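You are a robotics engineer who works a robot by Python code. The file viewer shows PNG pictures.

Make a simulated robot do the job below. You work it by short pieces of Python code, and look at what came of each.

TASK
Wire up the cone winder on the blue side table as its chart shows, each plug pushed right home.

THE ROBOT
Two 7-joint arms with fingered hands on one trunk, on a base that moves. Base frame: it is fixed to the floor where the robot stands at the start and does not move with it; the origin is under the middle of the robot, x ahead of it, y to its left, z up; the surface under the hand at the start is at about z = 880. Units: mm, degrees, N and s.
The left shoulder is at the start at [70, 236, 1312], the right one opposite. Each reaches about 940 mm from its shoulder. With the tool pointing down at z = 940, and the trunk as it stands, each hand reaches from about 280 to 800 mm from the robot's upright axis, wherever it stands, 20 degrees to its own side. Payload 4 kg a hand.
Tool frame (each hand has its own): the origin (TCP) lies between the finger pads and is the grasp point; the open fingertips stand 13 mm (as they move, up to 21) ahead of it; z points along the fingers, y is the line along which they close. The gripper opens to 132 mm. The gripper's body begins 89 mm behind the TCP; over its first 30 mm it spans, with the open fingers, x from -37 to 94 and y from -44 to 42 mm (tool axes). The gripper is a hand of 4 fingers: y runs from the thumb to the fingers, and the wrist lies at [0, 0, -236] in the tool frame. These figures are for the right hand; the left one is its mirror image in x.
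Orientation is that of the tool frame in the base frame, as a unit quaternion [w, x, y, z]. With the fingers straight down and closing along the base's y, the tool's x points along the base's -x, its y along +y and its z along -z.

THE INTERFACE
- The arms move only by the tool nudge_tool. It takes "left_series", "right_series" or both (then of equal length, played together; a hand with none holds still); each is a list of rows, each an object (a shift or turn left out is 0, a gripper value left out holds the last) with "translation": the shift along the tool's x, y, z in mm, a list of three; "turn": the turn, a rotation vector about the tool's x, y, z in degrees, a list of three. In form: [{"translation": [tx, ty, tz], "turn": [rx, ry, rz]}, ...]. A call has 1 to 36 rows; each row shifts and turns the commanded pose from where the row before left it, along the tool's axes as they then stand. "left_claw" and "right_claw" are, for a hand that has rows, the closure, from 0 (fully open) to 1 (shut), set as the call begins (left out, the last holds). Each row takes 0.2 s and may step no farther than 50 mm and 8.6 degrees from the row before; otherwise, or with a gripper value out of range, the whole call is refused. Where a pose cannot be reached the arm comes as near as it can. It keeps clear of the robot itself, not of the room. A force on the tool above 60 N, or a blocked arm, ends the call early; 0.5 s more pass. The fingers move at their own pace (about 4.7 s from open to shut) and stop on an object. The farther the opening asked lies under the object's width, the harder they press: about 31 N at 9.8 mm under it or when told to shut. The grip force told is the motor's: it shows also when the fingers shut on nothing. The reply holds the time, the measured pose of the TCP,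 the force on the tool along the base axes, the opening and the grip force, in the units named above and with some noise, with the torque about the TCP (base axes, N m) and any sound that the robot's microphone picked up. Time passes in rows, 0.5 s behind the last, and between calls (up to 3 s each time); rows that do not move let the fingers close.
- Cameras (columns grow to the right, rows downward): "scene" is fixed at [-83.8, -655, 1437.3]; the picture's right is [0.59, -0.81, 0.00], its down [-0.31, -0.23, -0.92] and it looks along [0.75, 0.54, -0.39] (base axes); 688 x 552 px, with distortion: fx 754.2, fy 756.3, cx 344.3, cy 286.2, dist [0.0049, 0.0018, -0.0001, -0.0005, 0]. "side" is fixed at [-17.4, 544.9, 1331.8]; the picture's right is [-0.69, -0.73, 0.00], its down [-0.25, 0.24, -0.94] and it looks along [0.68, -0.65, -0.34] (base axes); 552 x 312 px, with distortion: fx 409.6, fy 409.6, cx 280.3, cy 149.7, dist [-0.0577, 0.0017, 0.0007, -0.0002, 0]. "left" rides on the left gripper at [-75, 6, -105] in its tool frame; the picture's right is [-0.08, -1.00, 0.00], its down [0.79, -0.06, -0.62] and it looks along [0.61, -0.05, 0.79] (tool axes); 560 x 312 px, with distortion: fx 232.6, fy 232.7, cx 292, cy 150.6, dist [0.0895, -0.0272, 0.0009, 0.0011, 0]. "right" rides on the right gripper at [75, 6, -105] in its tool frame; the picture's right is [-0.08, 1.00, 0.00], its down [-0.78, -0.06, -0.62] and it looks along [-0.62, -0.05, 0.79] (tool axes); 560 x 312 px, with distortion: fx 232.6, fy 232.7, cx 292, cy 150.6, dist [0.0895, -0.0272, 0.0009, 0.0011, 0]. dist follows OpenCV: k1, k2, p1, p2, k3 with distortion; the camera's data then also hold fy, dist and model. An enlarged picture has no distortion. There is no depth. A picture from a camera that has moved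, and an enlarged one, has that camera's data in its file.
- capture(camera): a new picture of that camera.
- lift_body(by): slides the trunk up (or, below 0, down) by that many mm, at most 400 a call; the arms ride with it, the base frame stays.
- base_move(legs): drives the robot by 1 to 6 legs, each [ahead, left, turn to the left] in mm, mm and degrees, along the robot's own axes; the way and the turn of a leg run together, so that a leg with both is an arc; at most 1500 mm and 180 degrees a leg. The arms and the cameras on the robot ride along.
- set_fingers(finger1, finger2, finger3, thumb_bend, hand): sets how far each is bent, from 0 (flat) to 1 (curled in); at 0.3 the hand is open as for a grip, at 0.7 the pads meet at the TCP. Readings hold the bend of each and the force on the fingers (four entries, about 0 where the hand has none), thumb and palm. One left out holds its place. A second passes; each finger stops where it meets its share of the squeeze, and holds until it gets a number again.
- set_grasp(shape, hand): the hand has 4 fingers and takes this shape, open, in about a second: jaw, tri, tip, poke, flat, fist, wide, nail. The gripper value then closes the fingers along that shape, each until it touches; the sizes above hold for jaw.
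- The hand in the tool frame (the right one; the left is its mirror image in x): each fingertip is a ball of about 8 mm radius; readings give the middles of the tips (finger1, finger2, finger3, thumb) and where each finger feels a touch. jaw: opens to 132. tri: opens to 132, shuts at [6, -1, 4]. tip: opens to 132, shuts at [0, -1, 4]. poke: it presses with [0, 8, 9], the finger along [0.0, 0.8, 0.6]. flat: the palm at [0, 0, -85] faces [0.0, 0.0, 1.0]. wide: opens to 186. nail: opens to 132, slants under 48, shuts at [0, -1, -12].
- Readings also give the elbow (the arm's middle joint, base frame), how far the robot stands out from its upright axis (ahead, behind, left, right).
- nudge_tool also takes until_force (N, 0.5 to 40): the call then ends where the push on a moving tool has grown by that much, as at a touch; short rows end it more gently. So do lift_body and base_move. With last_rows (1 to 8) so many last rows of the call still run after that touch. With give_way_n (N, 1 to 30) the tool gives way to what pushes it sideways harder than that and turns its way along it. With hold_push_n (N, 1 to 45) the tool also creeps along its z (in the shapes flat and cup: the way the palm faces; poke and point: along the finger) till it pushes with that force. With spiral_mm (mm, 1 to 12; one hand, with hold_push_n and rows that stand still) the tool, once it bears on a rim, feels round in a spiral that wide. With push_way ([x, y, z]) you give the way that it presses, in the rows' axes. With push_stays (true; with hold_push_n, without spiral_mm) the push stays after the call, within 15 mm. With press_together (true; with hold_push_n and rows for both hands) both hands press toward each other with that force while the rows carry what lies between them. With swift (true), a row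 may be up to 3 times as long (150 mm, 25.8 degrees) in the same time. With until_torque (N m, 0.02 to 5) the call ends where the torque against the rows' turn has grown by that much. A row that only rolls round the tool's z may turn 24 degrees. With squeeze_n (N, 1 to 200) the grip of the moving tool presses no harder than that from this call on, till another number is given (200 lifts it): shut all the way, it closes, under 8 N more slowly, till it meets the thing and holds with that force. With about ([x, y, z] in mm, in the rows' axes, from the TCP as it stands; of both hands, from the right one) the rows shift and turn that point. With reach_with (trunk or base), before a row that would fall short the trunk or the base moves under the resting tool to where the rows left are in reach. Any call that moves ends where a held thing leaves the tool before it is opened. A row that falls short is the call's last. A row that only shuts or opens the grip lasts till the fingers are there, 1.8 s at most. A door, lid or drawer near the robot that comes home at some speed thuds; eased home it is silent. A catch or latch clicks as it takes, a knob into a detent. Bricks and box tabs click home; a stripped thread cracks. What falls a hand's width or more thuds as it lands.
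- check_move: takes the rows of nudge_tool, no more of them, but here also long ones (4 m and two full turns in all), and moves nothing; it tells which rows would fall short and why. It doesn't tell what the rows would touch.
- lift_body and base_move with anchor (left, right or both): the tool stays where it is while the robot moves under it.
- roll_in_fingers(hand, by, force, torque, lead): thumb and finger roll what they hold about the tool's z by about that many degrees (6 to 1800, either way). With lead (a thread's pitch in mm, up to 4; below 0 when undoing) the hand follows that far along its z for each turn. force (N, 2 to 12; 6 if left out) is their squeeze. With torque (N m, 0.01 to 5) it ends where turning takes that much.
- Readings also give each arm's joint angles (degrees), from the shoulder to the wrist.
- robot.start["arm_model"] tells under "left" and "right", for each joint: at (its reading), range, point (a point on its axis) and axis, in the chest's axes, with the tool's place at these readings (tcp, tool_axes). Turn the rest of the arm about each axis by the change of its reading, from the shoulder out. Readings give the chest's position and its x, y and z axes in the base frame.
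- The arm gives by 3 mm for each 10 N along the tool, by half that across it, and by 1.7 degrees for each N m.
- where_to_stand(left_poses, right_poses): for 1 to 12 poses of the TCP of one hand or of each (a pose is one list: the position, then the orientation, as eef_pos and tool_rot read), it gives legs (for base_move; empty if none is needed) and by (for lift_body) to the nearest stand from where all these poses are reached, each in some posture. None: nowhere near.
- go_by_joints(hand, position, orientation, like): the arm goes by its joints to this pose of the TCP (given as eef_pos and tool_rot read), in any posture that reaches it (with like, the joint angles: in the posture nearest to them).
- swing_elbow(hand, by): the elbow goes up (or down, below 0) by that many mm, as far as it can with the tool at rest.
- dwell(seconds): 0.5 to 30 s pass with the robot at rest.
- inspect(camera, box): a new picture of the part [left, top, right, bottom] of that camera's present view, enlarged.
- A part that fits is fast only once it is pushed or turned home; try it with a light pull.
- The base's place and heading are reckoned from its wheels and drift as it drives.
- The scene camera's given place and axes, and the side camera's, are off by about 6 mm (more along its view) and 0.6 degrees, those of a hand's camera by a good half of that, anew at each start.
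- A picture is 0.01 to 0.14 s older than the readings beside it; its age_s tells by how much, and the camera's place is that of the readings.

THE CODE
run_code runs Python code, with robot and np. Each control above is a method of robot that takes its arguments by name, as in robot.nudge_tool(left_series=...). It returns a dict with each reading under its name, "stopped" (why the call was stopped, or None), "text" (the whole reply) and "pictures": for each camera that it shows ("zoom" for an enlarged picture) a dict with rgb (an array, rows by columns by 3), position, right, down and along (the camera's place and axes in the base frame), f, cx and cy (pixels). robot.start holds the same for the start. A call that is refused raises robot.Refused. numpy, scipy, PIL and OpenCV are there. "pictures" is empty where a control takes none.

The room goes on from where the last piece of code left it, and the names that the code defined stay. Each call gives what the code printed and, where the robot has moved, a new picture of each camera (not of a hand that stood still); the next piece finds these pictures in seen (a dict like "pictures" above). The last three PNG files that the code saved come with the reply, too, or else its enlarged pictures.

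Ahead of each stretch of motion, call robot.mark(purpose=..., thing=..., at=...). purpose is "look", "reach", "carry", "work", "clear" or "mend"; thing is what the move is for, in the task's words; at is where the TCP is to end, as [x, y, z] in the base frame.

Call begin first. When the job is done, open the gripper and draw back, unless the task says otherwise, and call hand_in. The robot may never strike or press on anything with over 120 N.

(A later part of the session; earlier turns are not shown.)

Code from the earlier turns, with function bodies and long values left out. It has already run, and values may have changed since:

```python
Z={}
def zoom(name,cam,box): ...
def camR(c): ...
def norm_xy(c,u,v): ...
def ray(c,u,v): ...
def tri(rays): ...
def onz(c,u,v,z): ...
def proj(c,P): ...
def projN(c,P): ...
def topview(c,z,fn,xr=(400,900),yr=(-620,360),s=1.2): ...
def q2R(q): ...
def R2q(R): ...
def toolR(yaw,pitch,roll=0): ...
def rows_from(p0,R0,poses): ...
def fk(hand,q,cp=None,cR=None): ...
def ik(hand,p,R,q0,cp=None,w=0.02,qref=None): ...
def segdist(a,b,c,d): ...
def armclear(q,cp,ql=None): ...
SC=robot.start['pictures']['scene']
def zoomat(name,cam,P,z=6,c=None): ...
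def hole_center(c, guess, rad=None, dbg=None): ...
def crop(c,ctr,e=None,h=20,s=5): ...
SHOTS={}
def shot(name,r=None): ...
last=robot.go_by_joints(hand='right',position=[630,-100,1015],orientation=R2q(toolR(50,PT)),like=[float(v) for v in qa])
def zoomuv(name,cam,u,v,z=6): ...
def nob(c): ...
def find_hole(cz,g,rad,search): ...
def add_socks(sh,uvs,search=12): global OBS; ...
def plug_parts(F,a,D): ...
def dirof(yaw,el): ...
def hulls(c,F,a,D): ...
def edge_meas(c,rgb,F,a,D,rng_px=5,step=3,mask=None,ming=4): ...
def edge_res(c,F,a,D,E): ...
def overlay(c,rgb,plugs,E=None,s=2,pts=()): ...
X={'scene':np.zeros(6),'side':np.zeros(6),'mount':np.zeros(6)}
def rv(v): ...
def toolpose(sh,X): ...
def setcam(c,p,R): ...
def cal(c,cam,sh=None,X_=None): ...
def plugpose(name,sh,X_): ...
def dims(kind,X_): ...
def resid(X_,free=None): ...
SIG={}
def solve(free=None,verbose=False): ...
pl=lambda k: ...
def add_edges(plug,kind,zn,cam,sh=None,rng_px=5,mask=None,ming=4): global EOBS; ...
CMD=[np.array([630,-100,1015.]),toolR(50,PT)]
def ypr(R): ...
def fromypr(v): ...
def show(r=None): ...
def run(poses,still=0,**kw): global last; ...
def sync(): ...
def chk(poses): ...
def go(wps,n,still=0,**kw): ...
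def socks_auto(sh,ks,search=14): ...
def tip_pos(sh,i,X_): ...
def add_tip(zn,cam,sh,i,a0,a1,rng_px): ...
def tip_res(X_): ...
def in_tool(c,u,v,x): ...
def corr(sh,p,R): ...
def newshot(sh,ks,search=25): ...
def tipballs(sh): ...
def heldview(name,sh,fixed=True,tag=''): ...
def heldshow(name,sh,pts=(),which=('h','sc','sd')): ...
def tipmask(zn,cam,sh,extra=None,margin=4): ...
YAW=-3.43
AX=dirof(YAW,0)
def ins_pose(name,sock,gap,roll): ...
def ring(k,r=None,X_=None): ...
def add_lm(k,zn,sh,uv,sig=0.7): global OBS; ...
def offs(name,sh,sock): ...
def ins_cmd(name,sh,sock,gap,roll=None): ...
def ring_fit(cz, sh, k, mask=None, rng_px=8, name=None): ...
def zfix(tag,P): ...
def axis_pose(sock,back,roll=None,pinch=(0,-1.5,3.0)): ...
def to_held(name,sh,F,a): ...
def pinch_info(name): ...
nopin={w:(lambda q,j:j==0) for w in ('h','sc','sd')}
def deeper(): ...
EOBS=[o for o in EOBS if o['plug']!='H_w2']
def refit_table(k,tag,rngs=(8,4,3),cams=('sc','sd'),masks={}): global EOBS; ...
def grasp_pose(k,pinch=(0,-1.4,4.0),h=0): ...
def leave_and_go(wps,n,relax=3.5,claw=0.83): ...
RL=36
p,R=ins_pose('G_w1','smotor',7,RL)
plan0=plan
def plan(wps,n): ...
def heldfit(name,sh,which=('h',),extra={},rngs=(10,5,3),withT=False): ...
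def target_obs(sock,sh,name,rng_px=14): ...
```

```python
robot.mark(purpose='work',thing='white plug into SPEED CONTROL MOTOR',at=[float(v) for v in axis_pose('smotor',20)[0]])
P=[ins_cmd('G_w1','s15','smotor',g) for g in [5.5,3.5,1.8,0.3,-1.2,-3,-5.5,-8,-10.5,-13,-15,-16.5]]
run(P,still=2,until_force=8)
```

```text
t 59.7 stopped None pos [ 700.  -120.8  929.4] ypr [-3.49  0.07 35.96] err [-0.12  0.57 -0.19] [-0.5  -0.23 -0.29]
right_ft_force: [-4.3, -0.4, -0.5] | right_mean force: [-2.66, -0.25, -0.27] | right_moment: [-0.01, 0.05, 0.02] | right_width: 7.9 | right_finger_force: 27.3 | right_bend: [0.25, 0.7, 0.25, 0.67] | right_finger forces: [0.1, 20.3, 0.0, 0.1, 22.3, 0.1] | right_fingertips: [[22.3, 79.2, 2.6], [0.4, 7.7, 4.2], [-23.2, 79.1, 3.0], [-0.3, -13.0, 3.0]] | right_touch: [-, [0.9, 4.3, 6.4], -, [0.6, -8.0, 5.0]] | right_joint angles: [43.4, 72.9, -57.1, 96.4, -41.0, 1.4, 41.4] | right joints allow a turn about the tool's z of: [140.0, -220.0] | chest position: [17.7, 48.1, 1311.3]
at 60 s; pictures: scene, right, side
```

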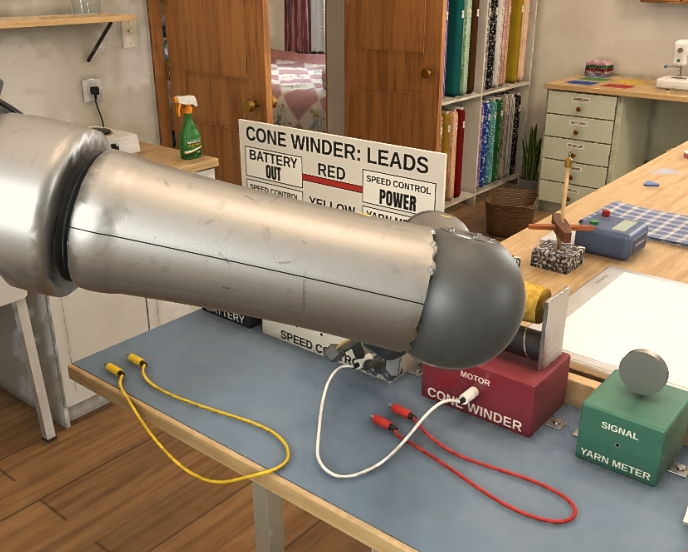

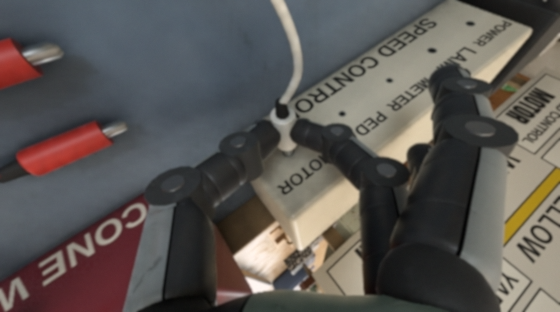

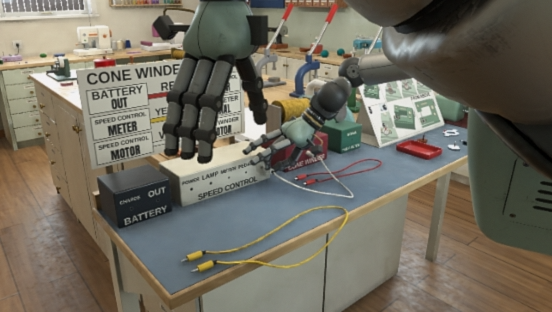

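```python
def deepen(dz,back,claw,dy=0):
    c0=CMD[0].copy();R=CMD[1];d=deeper()*dz+R[:,1]*dy
    run([(c0-AX*back*0.4,R),(c0-AX*back*0.6,R),(c0-AX*back*0.8+d*0.3,R),(c0-AX*back+d*0.75,R),(c0-AX*back+d,R)],right_claw=claw)
deepen(6.8,2.8,0.86,dy=-1.0)
newshot('s16',['meter','lamp','power'],30)
to_held('G_w1c','s16',X['L_smotor']-AX*13.8,AX);heldview('G_w1c','s16')
heldfit('G_w1c','s16',('h','sc'),nopin,rngs=(12,6,3),withT=True);offs('G_w1c','s16','smotor');pinch_info('G_w1c')
heldshow('G_w1c','s16',[ring('smotor')],('h',))
```

```text
t 61.2 stopped None pos [ 699.6 -119.1  922.4] ypr [-3.44  0.21 35.83] err [ 2.07 -1.1  -1.11] [-0.45 -0.09 -0.42]
right_ft_force: [-0.2, -1.0, 0.3] | right_moment: [0.02, -0.03, -0.05] | right_width: 19.8 | right_finger_force: 0.1 | right_bend: [0.13, 0.65, 0.13, 0.64] | right_finger forces: [0.1, 0.0, 0.0, 0.1, 0.1, 0.0] | right_fingertips: [[23.8, 91.2, -2.8], [0.3, 16.4, 4.9], [-23.2, 91.6, -2.7], [0.3, -19.1, 2.5]] | right_joint angles: [42.6, 72.5, -57.3, 96.5, -40.0, 0.8, 41.2] | right joints allow a turn about the tool's z of: [140.0, -220.0] | chest position: [18.4, 48.2, 1311.3]
s16 cam in tool [  77.4     7.74 -104.64] [-29.03 -31.05  90.75]
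meter [278.59 158.1 ] [3.12 4.63] [ 588.9 -148.3  984.8]
lamp [278.47 156.28] [4.04 7.  ] [ 588.9 -148.3  984.8]
power [277.87 155.06] [3.71 7.19] [ 588.9 -148.3  984.8]
T_s16 [-0.07  0.27  0.36  0.05 -0.01  0.01] +- [0.33 0.22 0.2  0.05 0.1  0.06]
cost 235.2 505
est [ 698.61 -117.87  922.61] [-3.46  0.17 36.  ]
cost 266.3 716
cost 253.3 723
cost 249.3 725
G_w1c [20.92 -1.72 -3.91  0.16  0.91] +- [0.33 0.04 0.22 0.13 0.43] tip [50.25 -1.64 -3.45]
tip (along,left,up) [16.19  0.18 -0.32] shoulder [-13.15   0.41  -0.83] ang [-0.44  0.99]
axis crosses the finger plane at tool [ 0.   -1.78  4.49] behind the shoulder by 19.4
at 61 s; pictures: scene, right, side, holes.png, h.png
```

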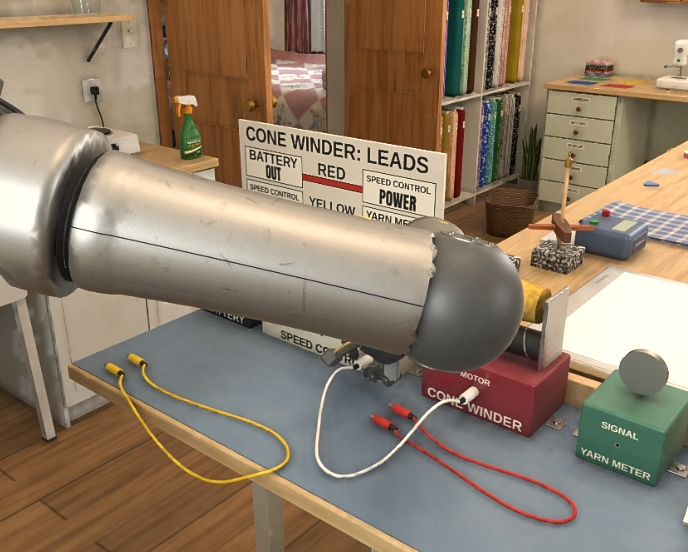

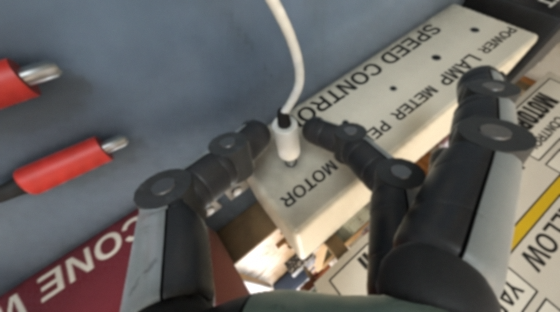

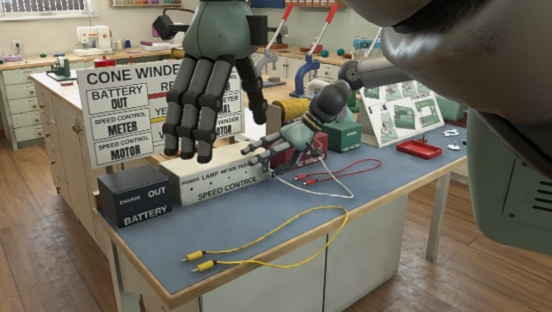

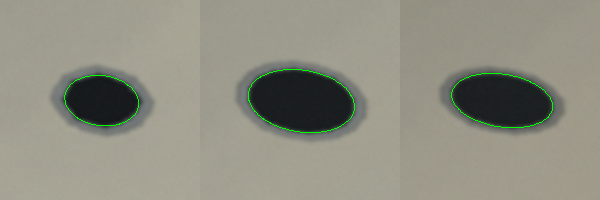

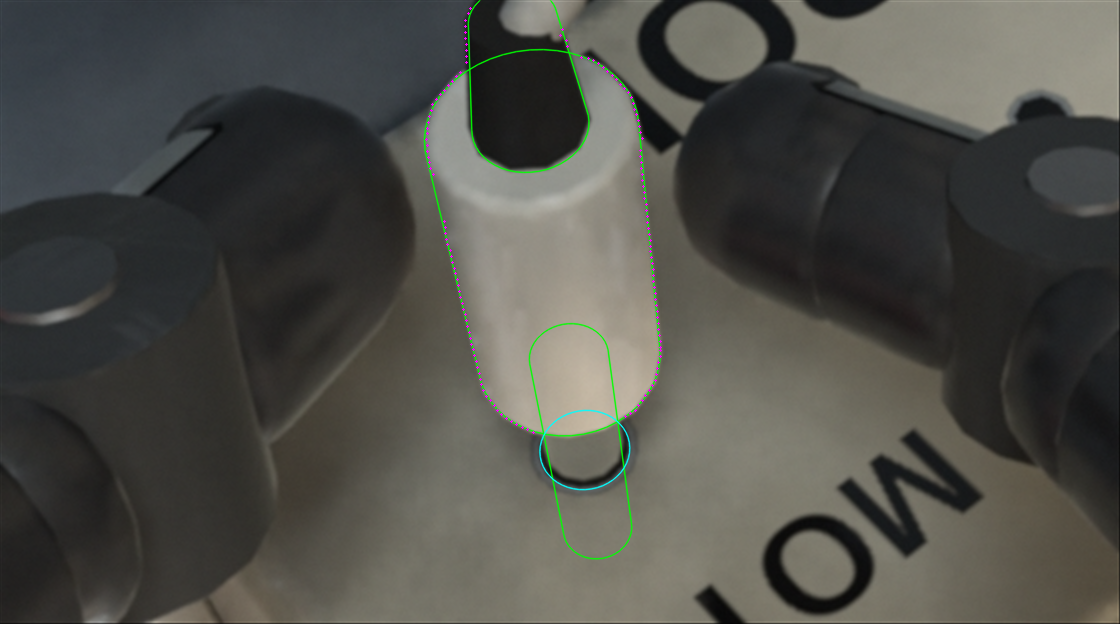

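```python
def close_push(dz,dist,dy=0,wait=5,lim=32,step=2.2):
    c0=CMD[0]+deeper()*dz+CMD[1][:,1]*dy;R=CMD[1]
    n=int(np.ceil(dist/step))+1;s=np.r_[0.5,np.ones(n-2),0.5].cumsum();s=s/s[-1]*dist
    return run([(c0,R)]*wait+[(c0+AX*v+[0,0,0.03*v],R) for v in s],still=2,right_claw=1.0,until_force=lim)
close_push(1.3,24.5)
def homeview(tag,k,sock,which=('sc','sd')):
    X['H_'+k]=np.r_[X['L_'+sock],YAW,0];zfix(tag,X['L_'+sock]-AX*20);heldshow('H_'+k,tag,[],which)
homeview('s17','w1','smotor')
```

```text
t 65.3 stopped None pos [ 713.7 -118.   920.2] ypr [-2.83 -0.45 35.98] err [-8.33  0.69 -3.  ] [ 0.16 -0.75 -0.27]
right_ft_force: [-18.2, 1.1, 0.0] | right_mean force: [-17.76, 0.06, 0.96] | right_moment: [0.01, -0.01, 0.01] | right_width: 10.7 | right_finger_force: 30.7 | right_bend: [0.27, 0.69, 0.26, 0.66] | right_finger forces: [0.0, 27.3, 0.1, 0.0, 29.5, 0.1] | right_fingertips: [[22.7, 78.5, 4.1], [0.1, 9.6, 4.5], [-22.4, 78.5, 3.5], [0.1, -12.4, 1.6]] | right_touch: [-, [-1.4, 5.8, 2.4], -, [0.0, -7.4, 0.7]] | right_joint angles: [44.9, 69.2, -57.4, 91.0, -43.0, 2.4, 38.9] | right joints allow a turn about the tool's z of: [140.0, -220.0] | chest position: [13.0, 48.9, 1311.3] | heard: snap
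at 65 s; pictures: scene, right, side, sc.png, sd.png
```

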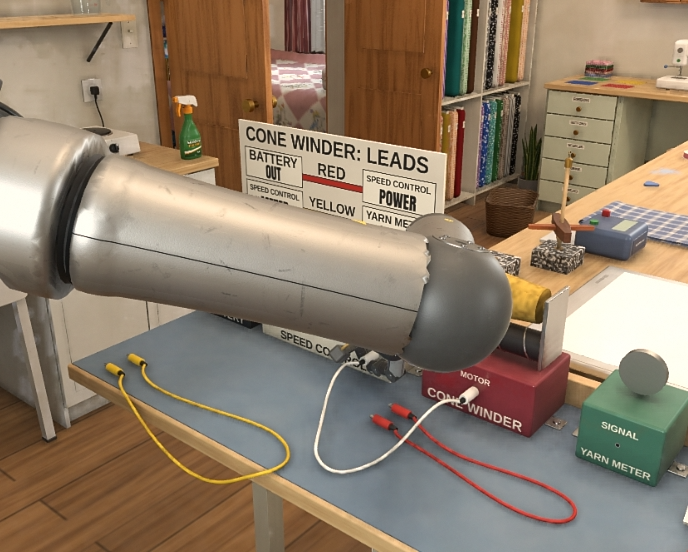

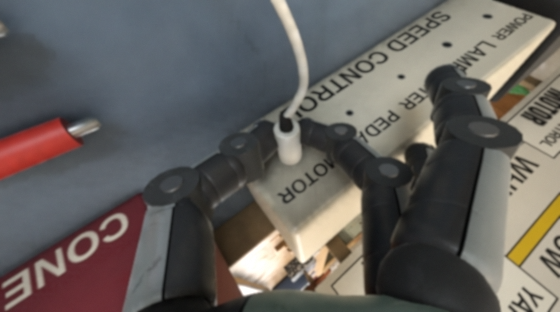

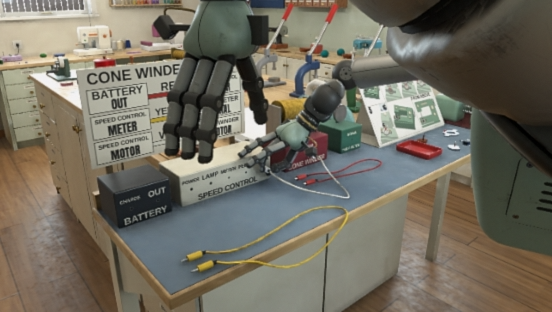

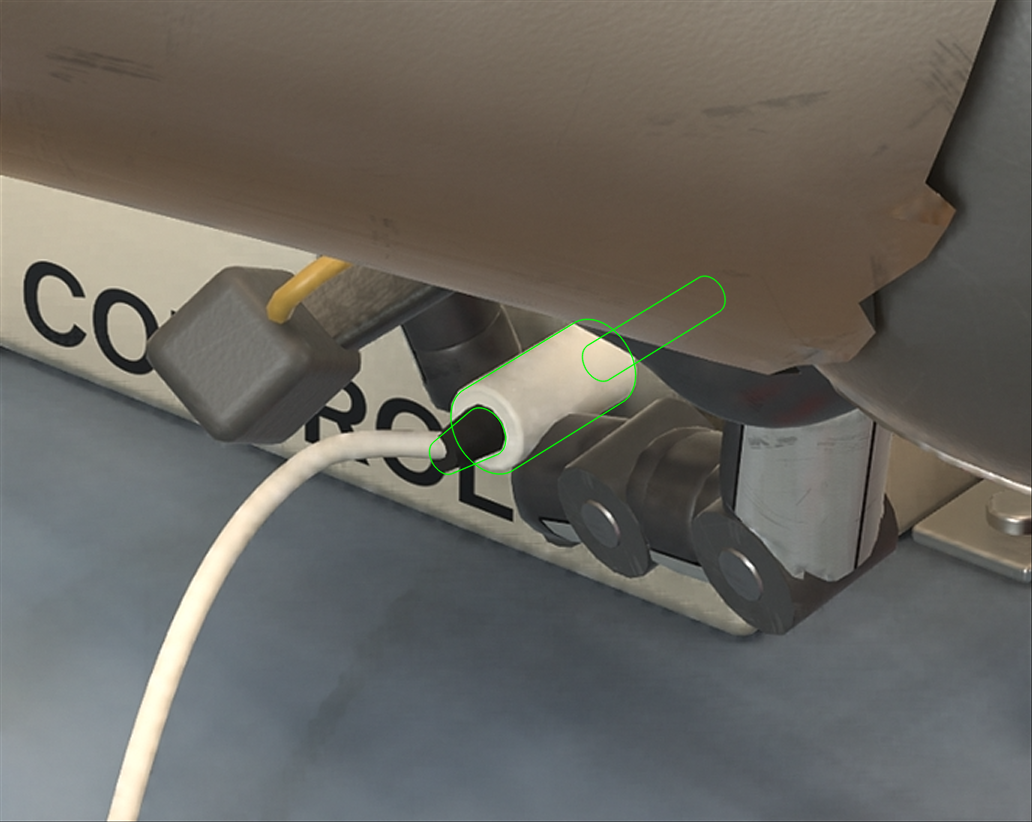

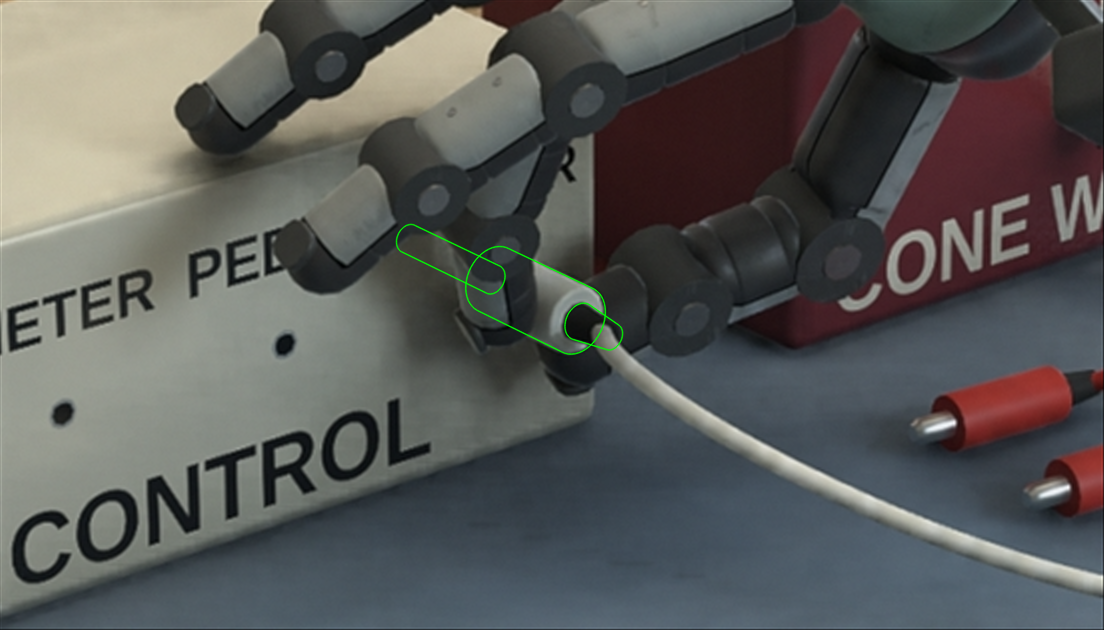

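```python
def pull(dist):
    s=np.array([0.15,0.42,0.7,0.9,1.0])*dist
    run([(CMD[0]-AX*v-[0,0,0.04*v],CMD[1]) for v in s],still=2)
    f=np.array(last['right_mean force'])@AX;print('pull',f);return f
pull(13.3)
EOBS=[o for o in EOBS if o['plug'].startswith('P_')]
refit_table('r1','r1b');refit_table('r2','r2b')
PT=0;DG=20.5
for k in ['r1','r2','y1','y2']: X['G_'+k]=np.array([20.5,-2.5,-8.8,0,0])
seq=[]
for k,s in [('r1','out'),('r2','power'),('y1','meter'),('y2','signal')]:
    g,R=grasp_pose(k,h=4);seq+=[(g+[0,0,80],R),(g,R),(g+[0,0,80],R),ins_pose('G_'+k,s,0,42)]
print(robot.check_move(right_series=rows_from(CMD[0],CMD[1],seq))['text'])
PT=20
topview(dict(cal(SC,'scene'),rgb=robot.capture(camera='scene')['pictures']['scene']['rgb']),881,'top_scene.png')
```

```text
t 67.0 stopped None pos [ 712.1 -118.9  920.7] ypr [-3.69  0.24 35.87] err [ 3.35 -1.   -1.97] [-0.7  -0.05 -0.39]
right_ft_force: [6.4, -0.5, -0.2] | right_mean force: [5.74, -0.97, -0.02] | right_moment: [-0.01, -0.01, 0.02] | right_width: 9.7 | right_finger_force: 31.1 | right_bend: [0.28, 0.69, 0.26, 0.66] | right_finger forces: [0.0, 26.0, 0.0, 0.0, 27.6, 0.1] | right_fingertips: [[23.0, 75.7, 4.4], [0.1, 9.6, 4.5], [-22.4, 78.5, 3.5], [0.1, -12.4, 1.6]] | right_touch: [-, [-1.1, 6.5, 3.0], -, [-0.1, -7.3, 1.5]] | right_joint angles: [43.6, 70.7, -57.0, 93.8, -41.2, 1.0, 40.1] | right joints allow a turn about the tool's z of: [140.0, -220.0] | chest position: [19.8, 49.5, 1312.1]
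pull 5.787751755391707
cost 249.5 717
cost 243.0 711
cost 241.2 709
Q_r1 [ 635.11 -184.83  885.64   80.75   -0.18] +- [0.25 0.15 0.2  0.42 0.36] was [ 635.18 -184.71  885.63   81.     -0.05]
cost 257.9 711
cost 240.8 698
cost 240.1 700
Q_r2 [ 672.7  -190.9   885.63   81.23    0.47] +- [0.31 0.18 0.23 0.49 0.41] was [ 672.68 -190.83  885.55   81.37    0.33]
right hand would fall short: row 16 (row 16: the arm is stretched; short by 35.0 mm and 5.0 degrees; the last pose is in reach with the trunk moved by -150.0 mm; with reach_with the robot looks for a place from which the rows are in reach)
right fingertips at the last pose, as now bent (base frame): [[656.0, -419.0, 976.0], [676.0, -470.0, 932.0], [702.0, -421.0, 977.0], [675.0, -489.0, 918.0]]
at 67 s; pictures: scene, side, top_scene.png
```

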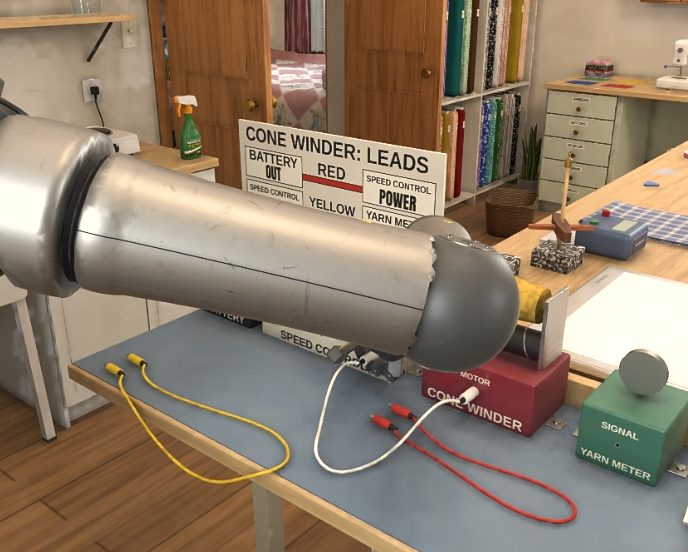

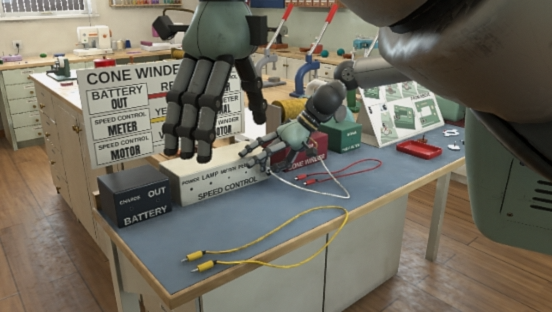

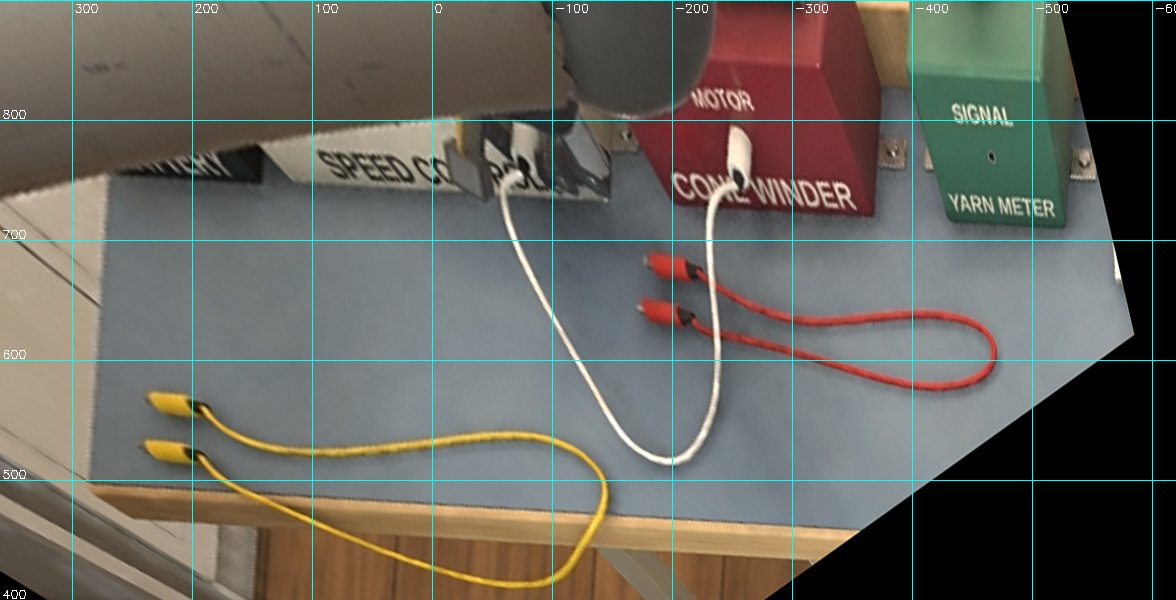

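```python
def deeper():
    z=CMD[1][:,2];d=z-AX*(z@AX);return d/np.linalg.norm(d)
PT=0
g,R=grasp_pose('r1',h=24)
P,k=leave_and_go([([648,-185,975],fromypr([50,7,12])),(g+[0,0,22],fromypr(ypr(R)+[-4,0,0])),(g,R)],20)
print(len(P))
robot.mark(purpose='reach',thing='red plug',at=[float(v) for v in grasp_pose('r1',h=4)[0]])
run(P,right_claw=0.85)
```

```text
every row is in reach
35
t 74.3 stopped None pos [ 629.3 -202.6  913.6] ypr [80.27 -0.03  0.32] err [-1.14  2.24 -0.04] [-0.48 -0.03  0.32]
right_ft_force: [-0.3, 0.1, 0.3] | right_moment: [0.04, -0.01, 0.03] | right_width: 20.2 | right_finger_force: 0.0 | right_bend: [0.02, 0.64, 0.0, 0.64] | right_finger forces: [0.0, 0.1, 0.0, 0.1, 0.1, 0.1] | right_fingertips: [[22.7, 101.3, -10.5], [-0.3, 16.4, 5.4], [-23.4, 102.6, -12.0], [0.0, -20.1, 3.4]] | right_joint angles: [96.7, 61.3, -115.0, 92.3, -70.9, 2.5, -32.1] | right joints allow a turn about the tool's z of: [210.0, -140.0] | chest position: [19.3, 49.9, 1311.3]
at 74 s; pictures: scene, right, side
```

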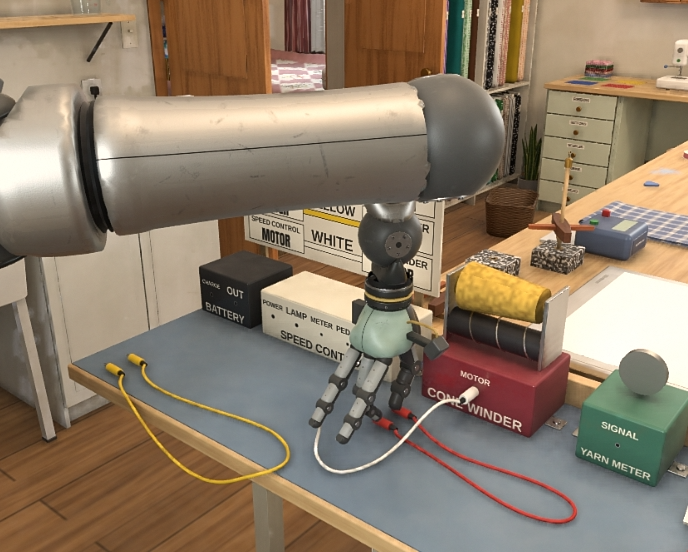

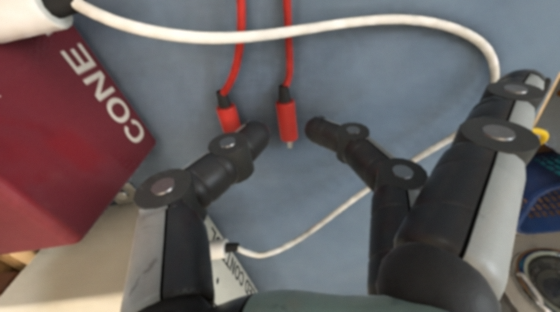

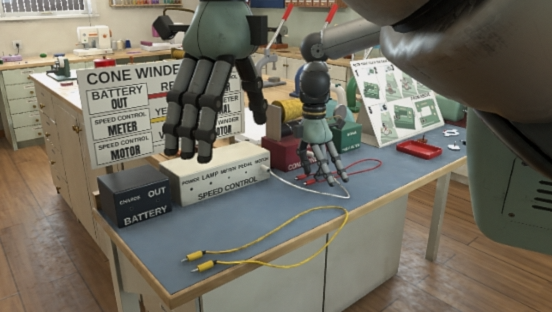

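```python
def pregrasp_fit(k,sh):
    newshot(sh,[]);nm='Q_'+k;F,a=plugpose(nm,None,X)
    uv=projN(cal(SHOTS[sh]['c'],'right',sh),F-a*14);zoomuv(sh+'_h','right',uv[0],uv[1],4)
    for rg in (16,10,5,3):
        add_edges(nm,k[0],sh+'_h','right',sh,rg,mask=tipmask(sh+'_h','right',sh));solve([nm,'T_'+sh])
    p,R=toolpose(sh,X);print(X[nm],X['T_'+sh],p-CMD[0],ypr(R));heldshow(nm,sh,tipballs(sh),('h',))
pregrasp_fit('r1','s18')
assert np.abs(X['T_s18'][:3]).max()<2.5
g,R=corr('s18',*grasp_pose('r1',pinch=(0,-1.6,4),h=2.3));print(g,ypr(R))
go([(g,R)],7,still=2)
```

```text
s18 cam in tool [  75.21    5.76 -104.03] [-28.89 -31.24  90.57]
est [ 629.47 -202.88  913.09] [80.23 -0.03  0.29]
cost 264.9 902
cost 260.3 903
cost 253.7 906
cost 248.2 900
[ 635.03 -184.88  885.63   80.62   -0.56] [ 0.77 -0.14  0.12  0.01 -0.02 -0.  ] [-0.2   1.82 -0.43] [80.23 -0.01  0.28]
[ 630.3  -206.67  892.35] [81.14  0.01 -0.28]
every row is in reach
t 76.3 stopped None pos [ 629.8 -207.4  894.8] ypr [81.08  0.03 -0.32] err [-0.5  -0.73  2.45] [-0.06  0.01 -0.05]
right_ft_force: [-0.2, -0.3, 3.4] | right_mean force: [0.69, 0.97, 4.25] | right_moment: [0.0, -0.09, -0.01] | right_width: 20.0 | right_finger_force: 0.0 | right_bend: [0.02, 0.64, 0.0, 0.64] | right_finger forces: [0.0, 0.4, 0.0, 0.1, 2.7, 0.1] | right_fingertips: [[22.7, 101.3, -10.5], [0.6, 17.8, 5.5], [-23.4, 102.6, -12.0], [-0.2, -19.1, 3.3]] | right_touch: [-, [-2.9, 16.0, 14.3], -, [-2.3, -20.4, 13.7]] | right_joint angles: [94.4, 61.0, -115.4, 91.2, -68.4, 1.2, -33.3] | right joints allow a turn about the tool's z of: [210.0, -140.0] | chest position: [19.1, 50.2, 1311.3]
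at 76 s; pictures: scene, right, side, h.png
```

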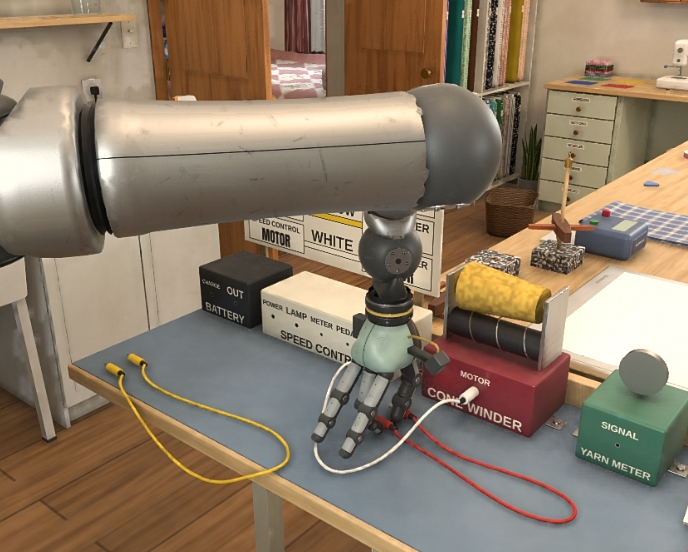

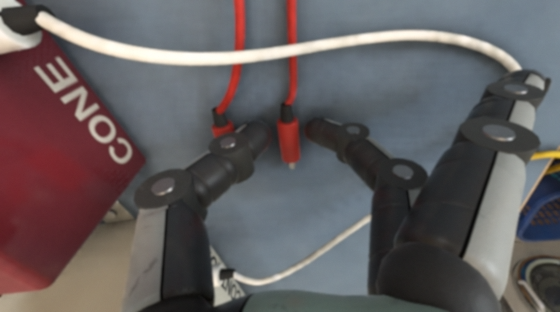

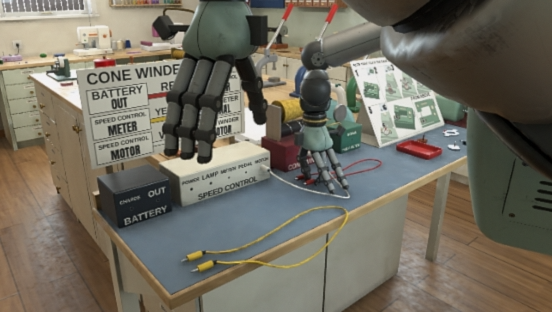

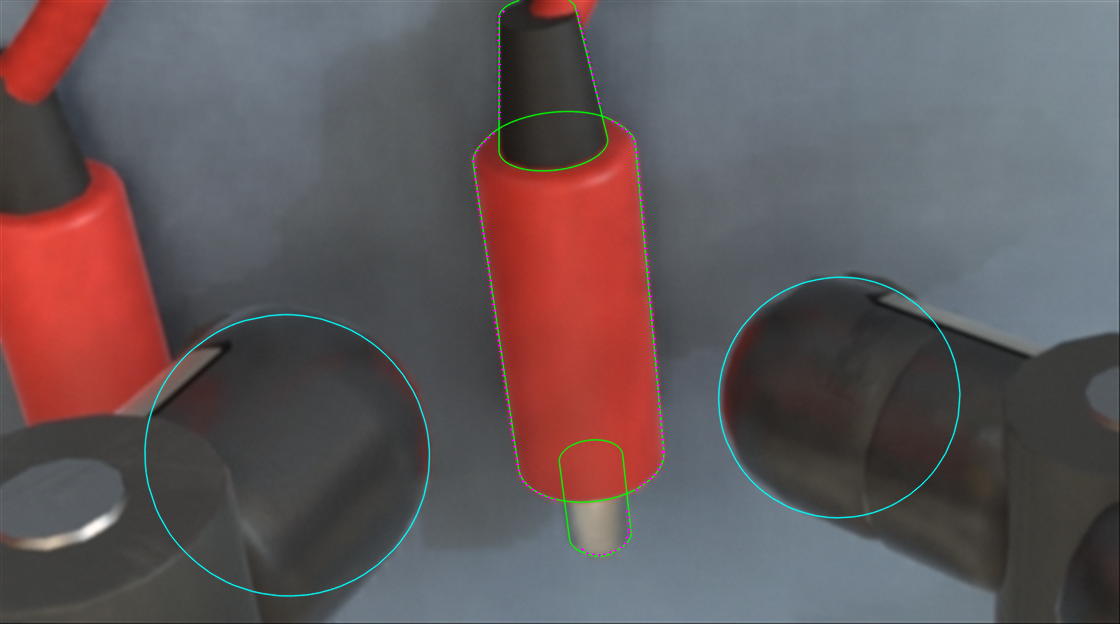

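```python
run([],still=5,right_claw=1.0,squeeze_n=15)
X['G_r1']=np.array([21,-2.3,-8.8,0,0]);RL=42
p,R=ins_pose('G_r1','out',6,RL);print(p,ypr(R))
robot.mark(purpose='carry',thing='red plug to BATTERY OUT',at=[float(v) for v in p])
go([(CMD[0]+[0,0,14],CMD[1]),(CMD[0]+[0,6,50],fromypr(ypr(CMD[1])+[-4,0,5]))],8)
newshot('s19',[]);heldview('G_r1','s19');heldfit('G_r1','s19',('h',),rngs=(16,10,5,3));pinch_info('G_r1')
heldshow('G_r1','s19',[],('h','sc','sd'))
```

```text
t 78.6 stopped None pos [ 629.7 -207.7  894.4] ypr [81.08 -0.15 -0.17] err [-0.6  -1.03  2.05] [-0.06 -0.16  0.1 ]
right_ft_force: [0.5, -0.3, 2.3] | right_mean force: [0.64, 0.09, 3.05] | right_moment: [0.03, -0.06, -0.03] | right_width: 8.9 | right_finger_force: 15.5 | right_bend: [0.19, 0.7, 0.24, 0.67] | right_finger forces: [0.1, 11.7, 0.0, 0.1, 13.6, 0.0] | right_fingertips: [[23.2, 85.1, 1.0], [-0.3, 9.1, 4.2], [-23.1, 81.3, 2.3], [-0.6, -12.5, 3.0]] | right_touch: [-, [0.1, 4.3, 6.4], -, [-0.2, -7.3, 6.7]] | right_joint angles: [94.4, 60.9, -115.4, 91.1, -68.4, 1.3, -33.3] | right joints allow a turn about the tool's z of: [210.0, -140.0] | chest position: [19.2, 50.1, 1311.3]
[710.88 170.21 927.41] [-3.43  0.   42.  ]
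every row is in reach
t 80.8 stopped None pos [ 630.4 -199.   941.8] ypr [76.85 -0.22  4.71] err [ 0.1   1.67 -0.55] [-0.29 -0.23 -0.02]
right_ft_force: [0.1, -0.3, -0.5] | right_moment: [0.0, 0.03, -0.01] | right_width: 8.6 | right_finger_force: 15.1 | right_bend: [0.25, 0.7, 0.26, 0.67] | right_finger forces: [0.0, 11.4, 0.0, 0.0, 11.4, 0.0] | right_fingertips: [[23.3, 78.7, 3.0], [-0.3, 9.1, 4.2], [-22.7, 78.1, 3.8], [-0.6, -12.5, 3.0]] | right_touch: [-, [0.2, 4.5, 6.3], -, [0.1, -6.4, 5.4]] | right_joint angles: [102.4, 58.5, -119.0, 89.0, -74.1, 10.6, -29.8] | right joints allow a turn about the tool's z of: [200.0, -150.0] | chest position: [19.6, 50.1, 1311.1]
s19 cam in tool [  75.96    6.25 -103.45] [-28.95 -31.17  90.56]
est [ 630.2  -199.52  941.06] [76.83 -0.22  4.71]
cost 253.7 625
cost 246.0 628
cost 243.8 633
cost 243.0 635
G_r1 [22.36 -1.81 -9.07  0.07  1.76] +- [0.5  0.08 0.56 0.14 0.93] tip [31.23 -1.8  -8.79]
axis crosses the finger plane at tool [ 0.   -1.84  9.76] behind the shoulder by 22.4
at 81 s; pictures: scene, right, side, h.png, sc.png, sd.png
```

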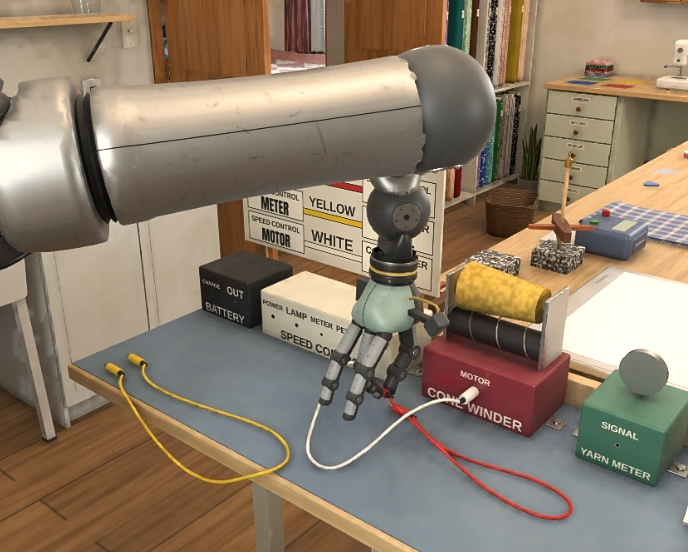

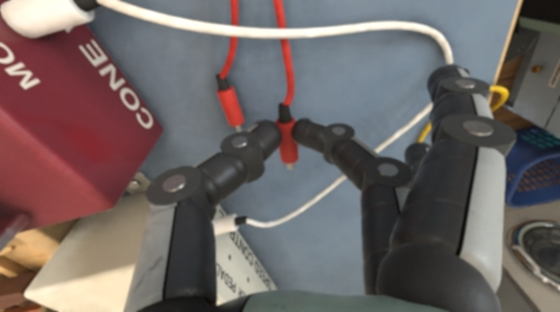

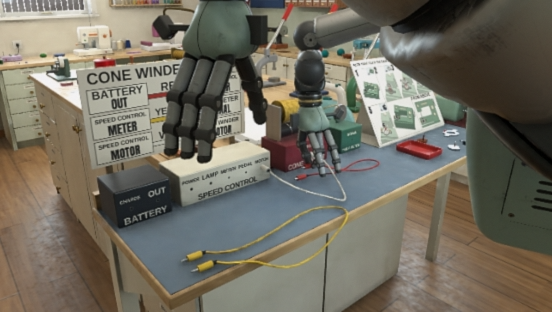

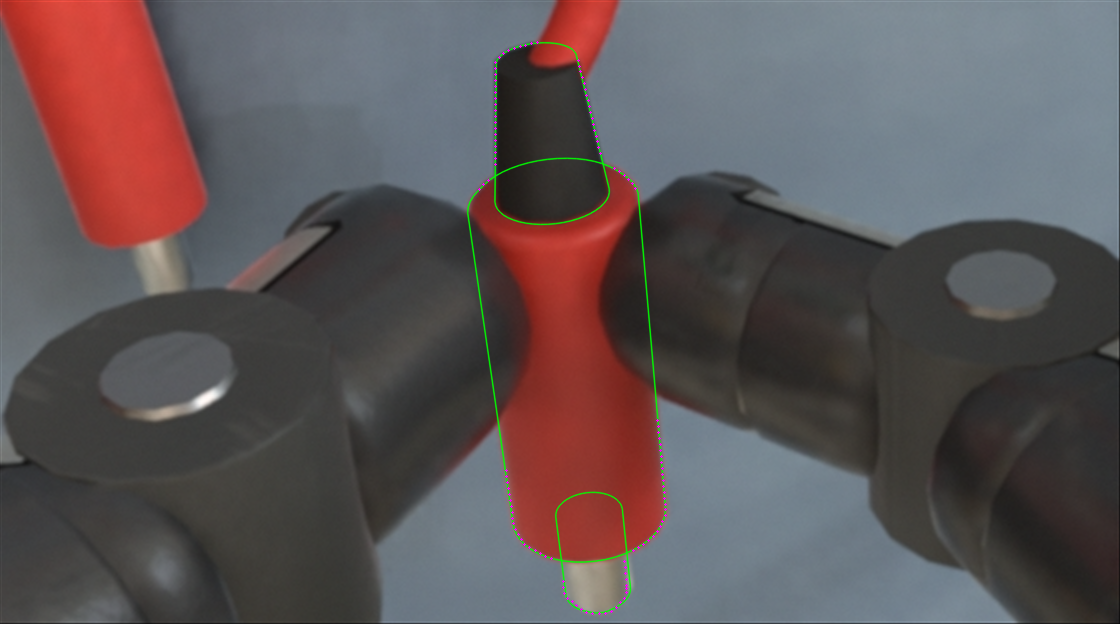

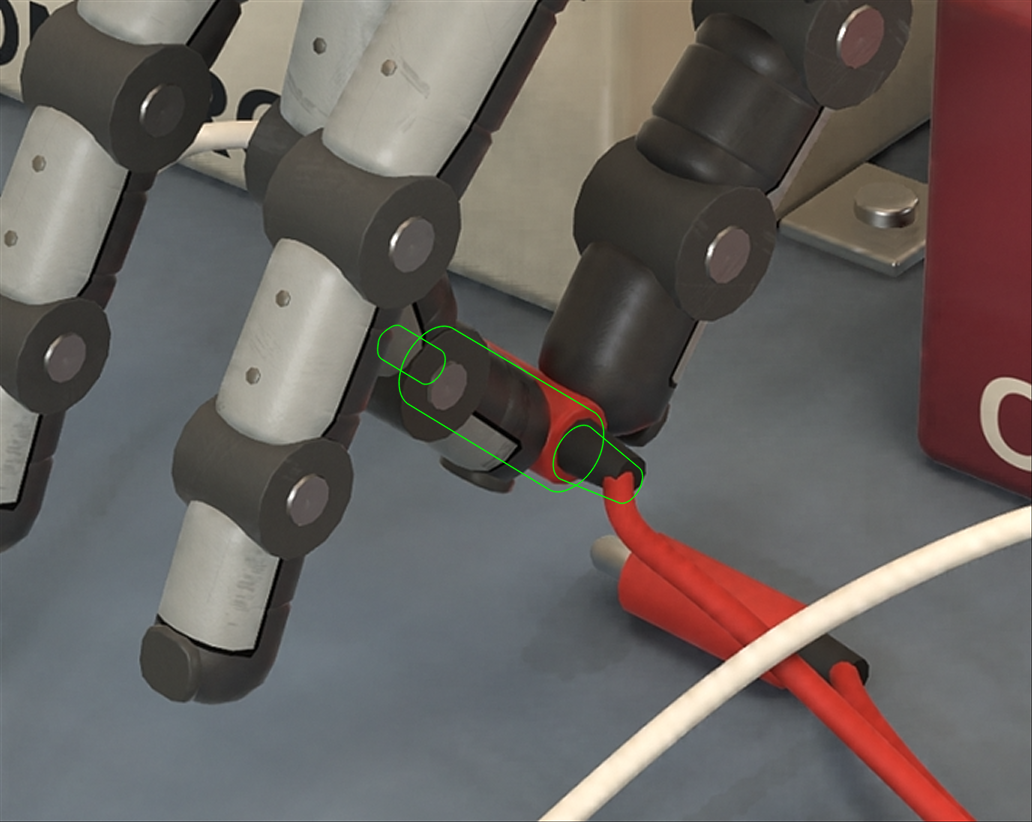

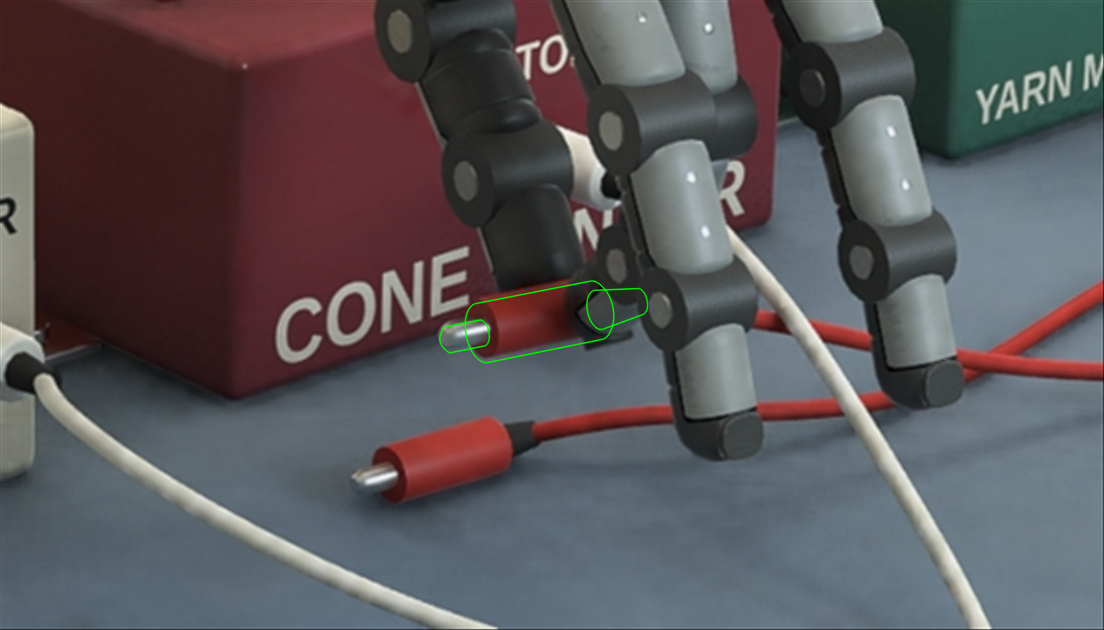

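```python
X['G_r1']=np.array([22,-1.8,-8.6,0.07,1.5]);EOBS=[o for o in EOBS if o['plug']!='G_r1']
p,R=ins_pose('G_r1','out',6,RL);print(p,ypr(R))
go([([630,-110,953],fromypr([62,0,11])),([660,70,952],fromypr([20,0,32])),(p-AX*16+[0,-8,5],fromypr(ypr(R)+[2,0,-1])),(p,R)],22)
newshot('s20',[]);heldview('G_r1','s20');heldfit('G_r1','s20',('h',),rngs=(16,10,5,3));pinch_info('G_r1')
heldshow('G_r1','s20',[ring('out')],('h','sc','sd'))
```

```text
[710.08 169.65 927.37] [-2.48 -1.16 42.01]
every row is in reach
t 85.6 stopped None pos [712.3 170.2 923.4] ypr [-2.85 -1.22 41.95] err [ 2.22  0.55 -3.97] [-0.37 -0.05 -0.05]
right_ft_force: [0.2, 0.0, -0.2] | right_moment: [0.02, 0.02, 0.01] | right_width: 8.6 | right_finger_force: 15.0 | right_bend: [0.25, 0.7, 0.26, 0.67] | right_finger forces: [0.0, 11.5, 0.1, 0.0, 11.5, 0.0] | right_fingertips: [[23.3, 78.7, 3.0], [-0.3, 9.1, 4.2], [-22.7, 78.1, 3.8], [-0.6, -12.5, 3.0]] | right_touch: [-, [0.3, 3.8, 5.5], -, [-0.2, -5.8, 6.1]] | right_joint angles: [73.1, 32.3, -85.4, 64.0, -47.5, 16.8, 52.7] | right joints allow a turn about the tool's z of: [150.0, -260.0] | chest position: [17.7, 50.4, 1312.1]
s20 cam in tool [  75.78    8.09 -105.56] [-28.99 -31.28  90.57]
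est [711.89 170.68 923.99] [-2.91 -1.21 41.94]
cost 260.4 636
cost 259.3 643
cost 247.7 642
cost 245.0 638
G_r1 [21.41 -1.59 -8.3   0.28 -0.35] +- [0.57 0.06 0.64 0.18 1.01] tip [30.29 -1.55 -8.35]
axis crosses the finger plane at tool [ 0.   -1.7   8.17] behind the shoulder by 21.4
at 86 s; pictures: scene, right, side, h.png, sc.png, sd.png
```

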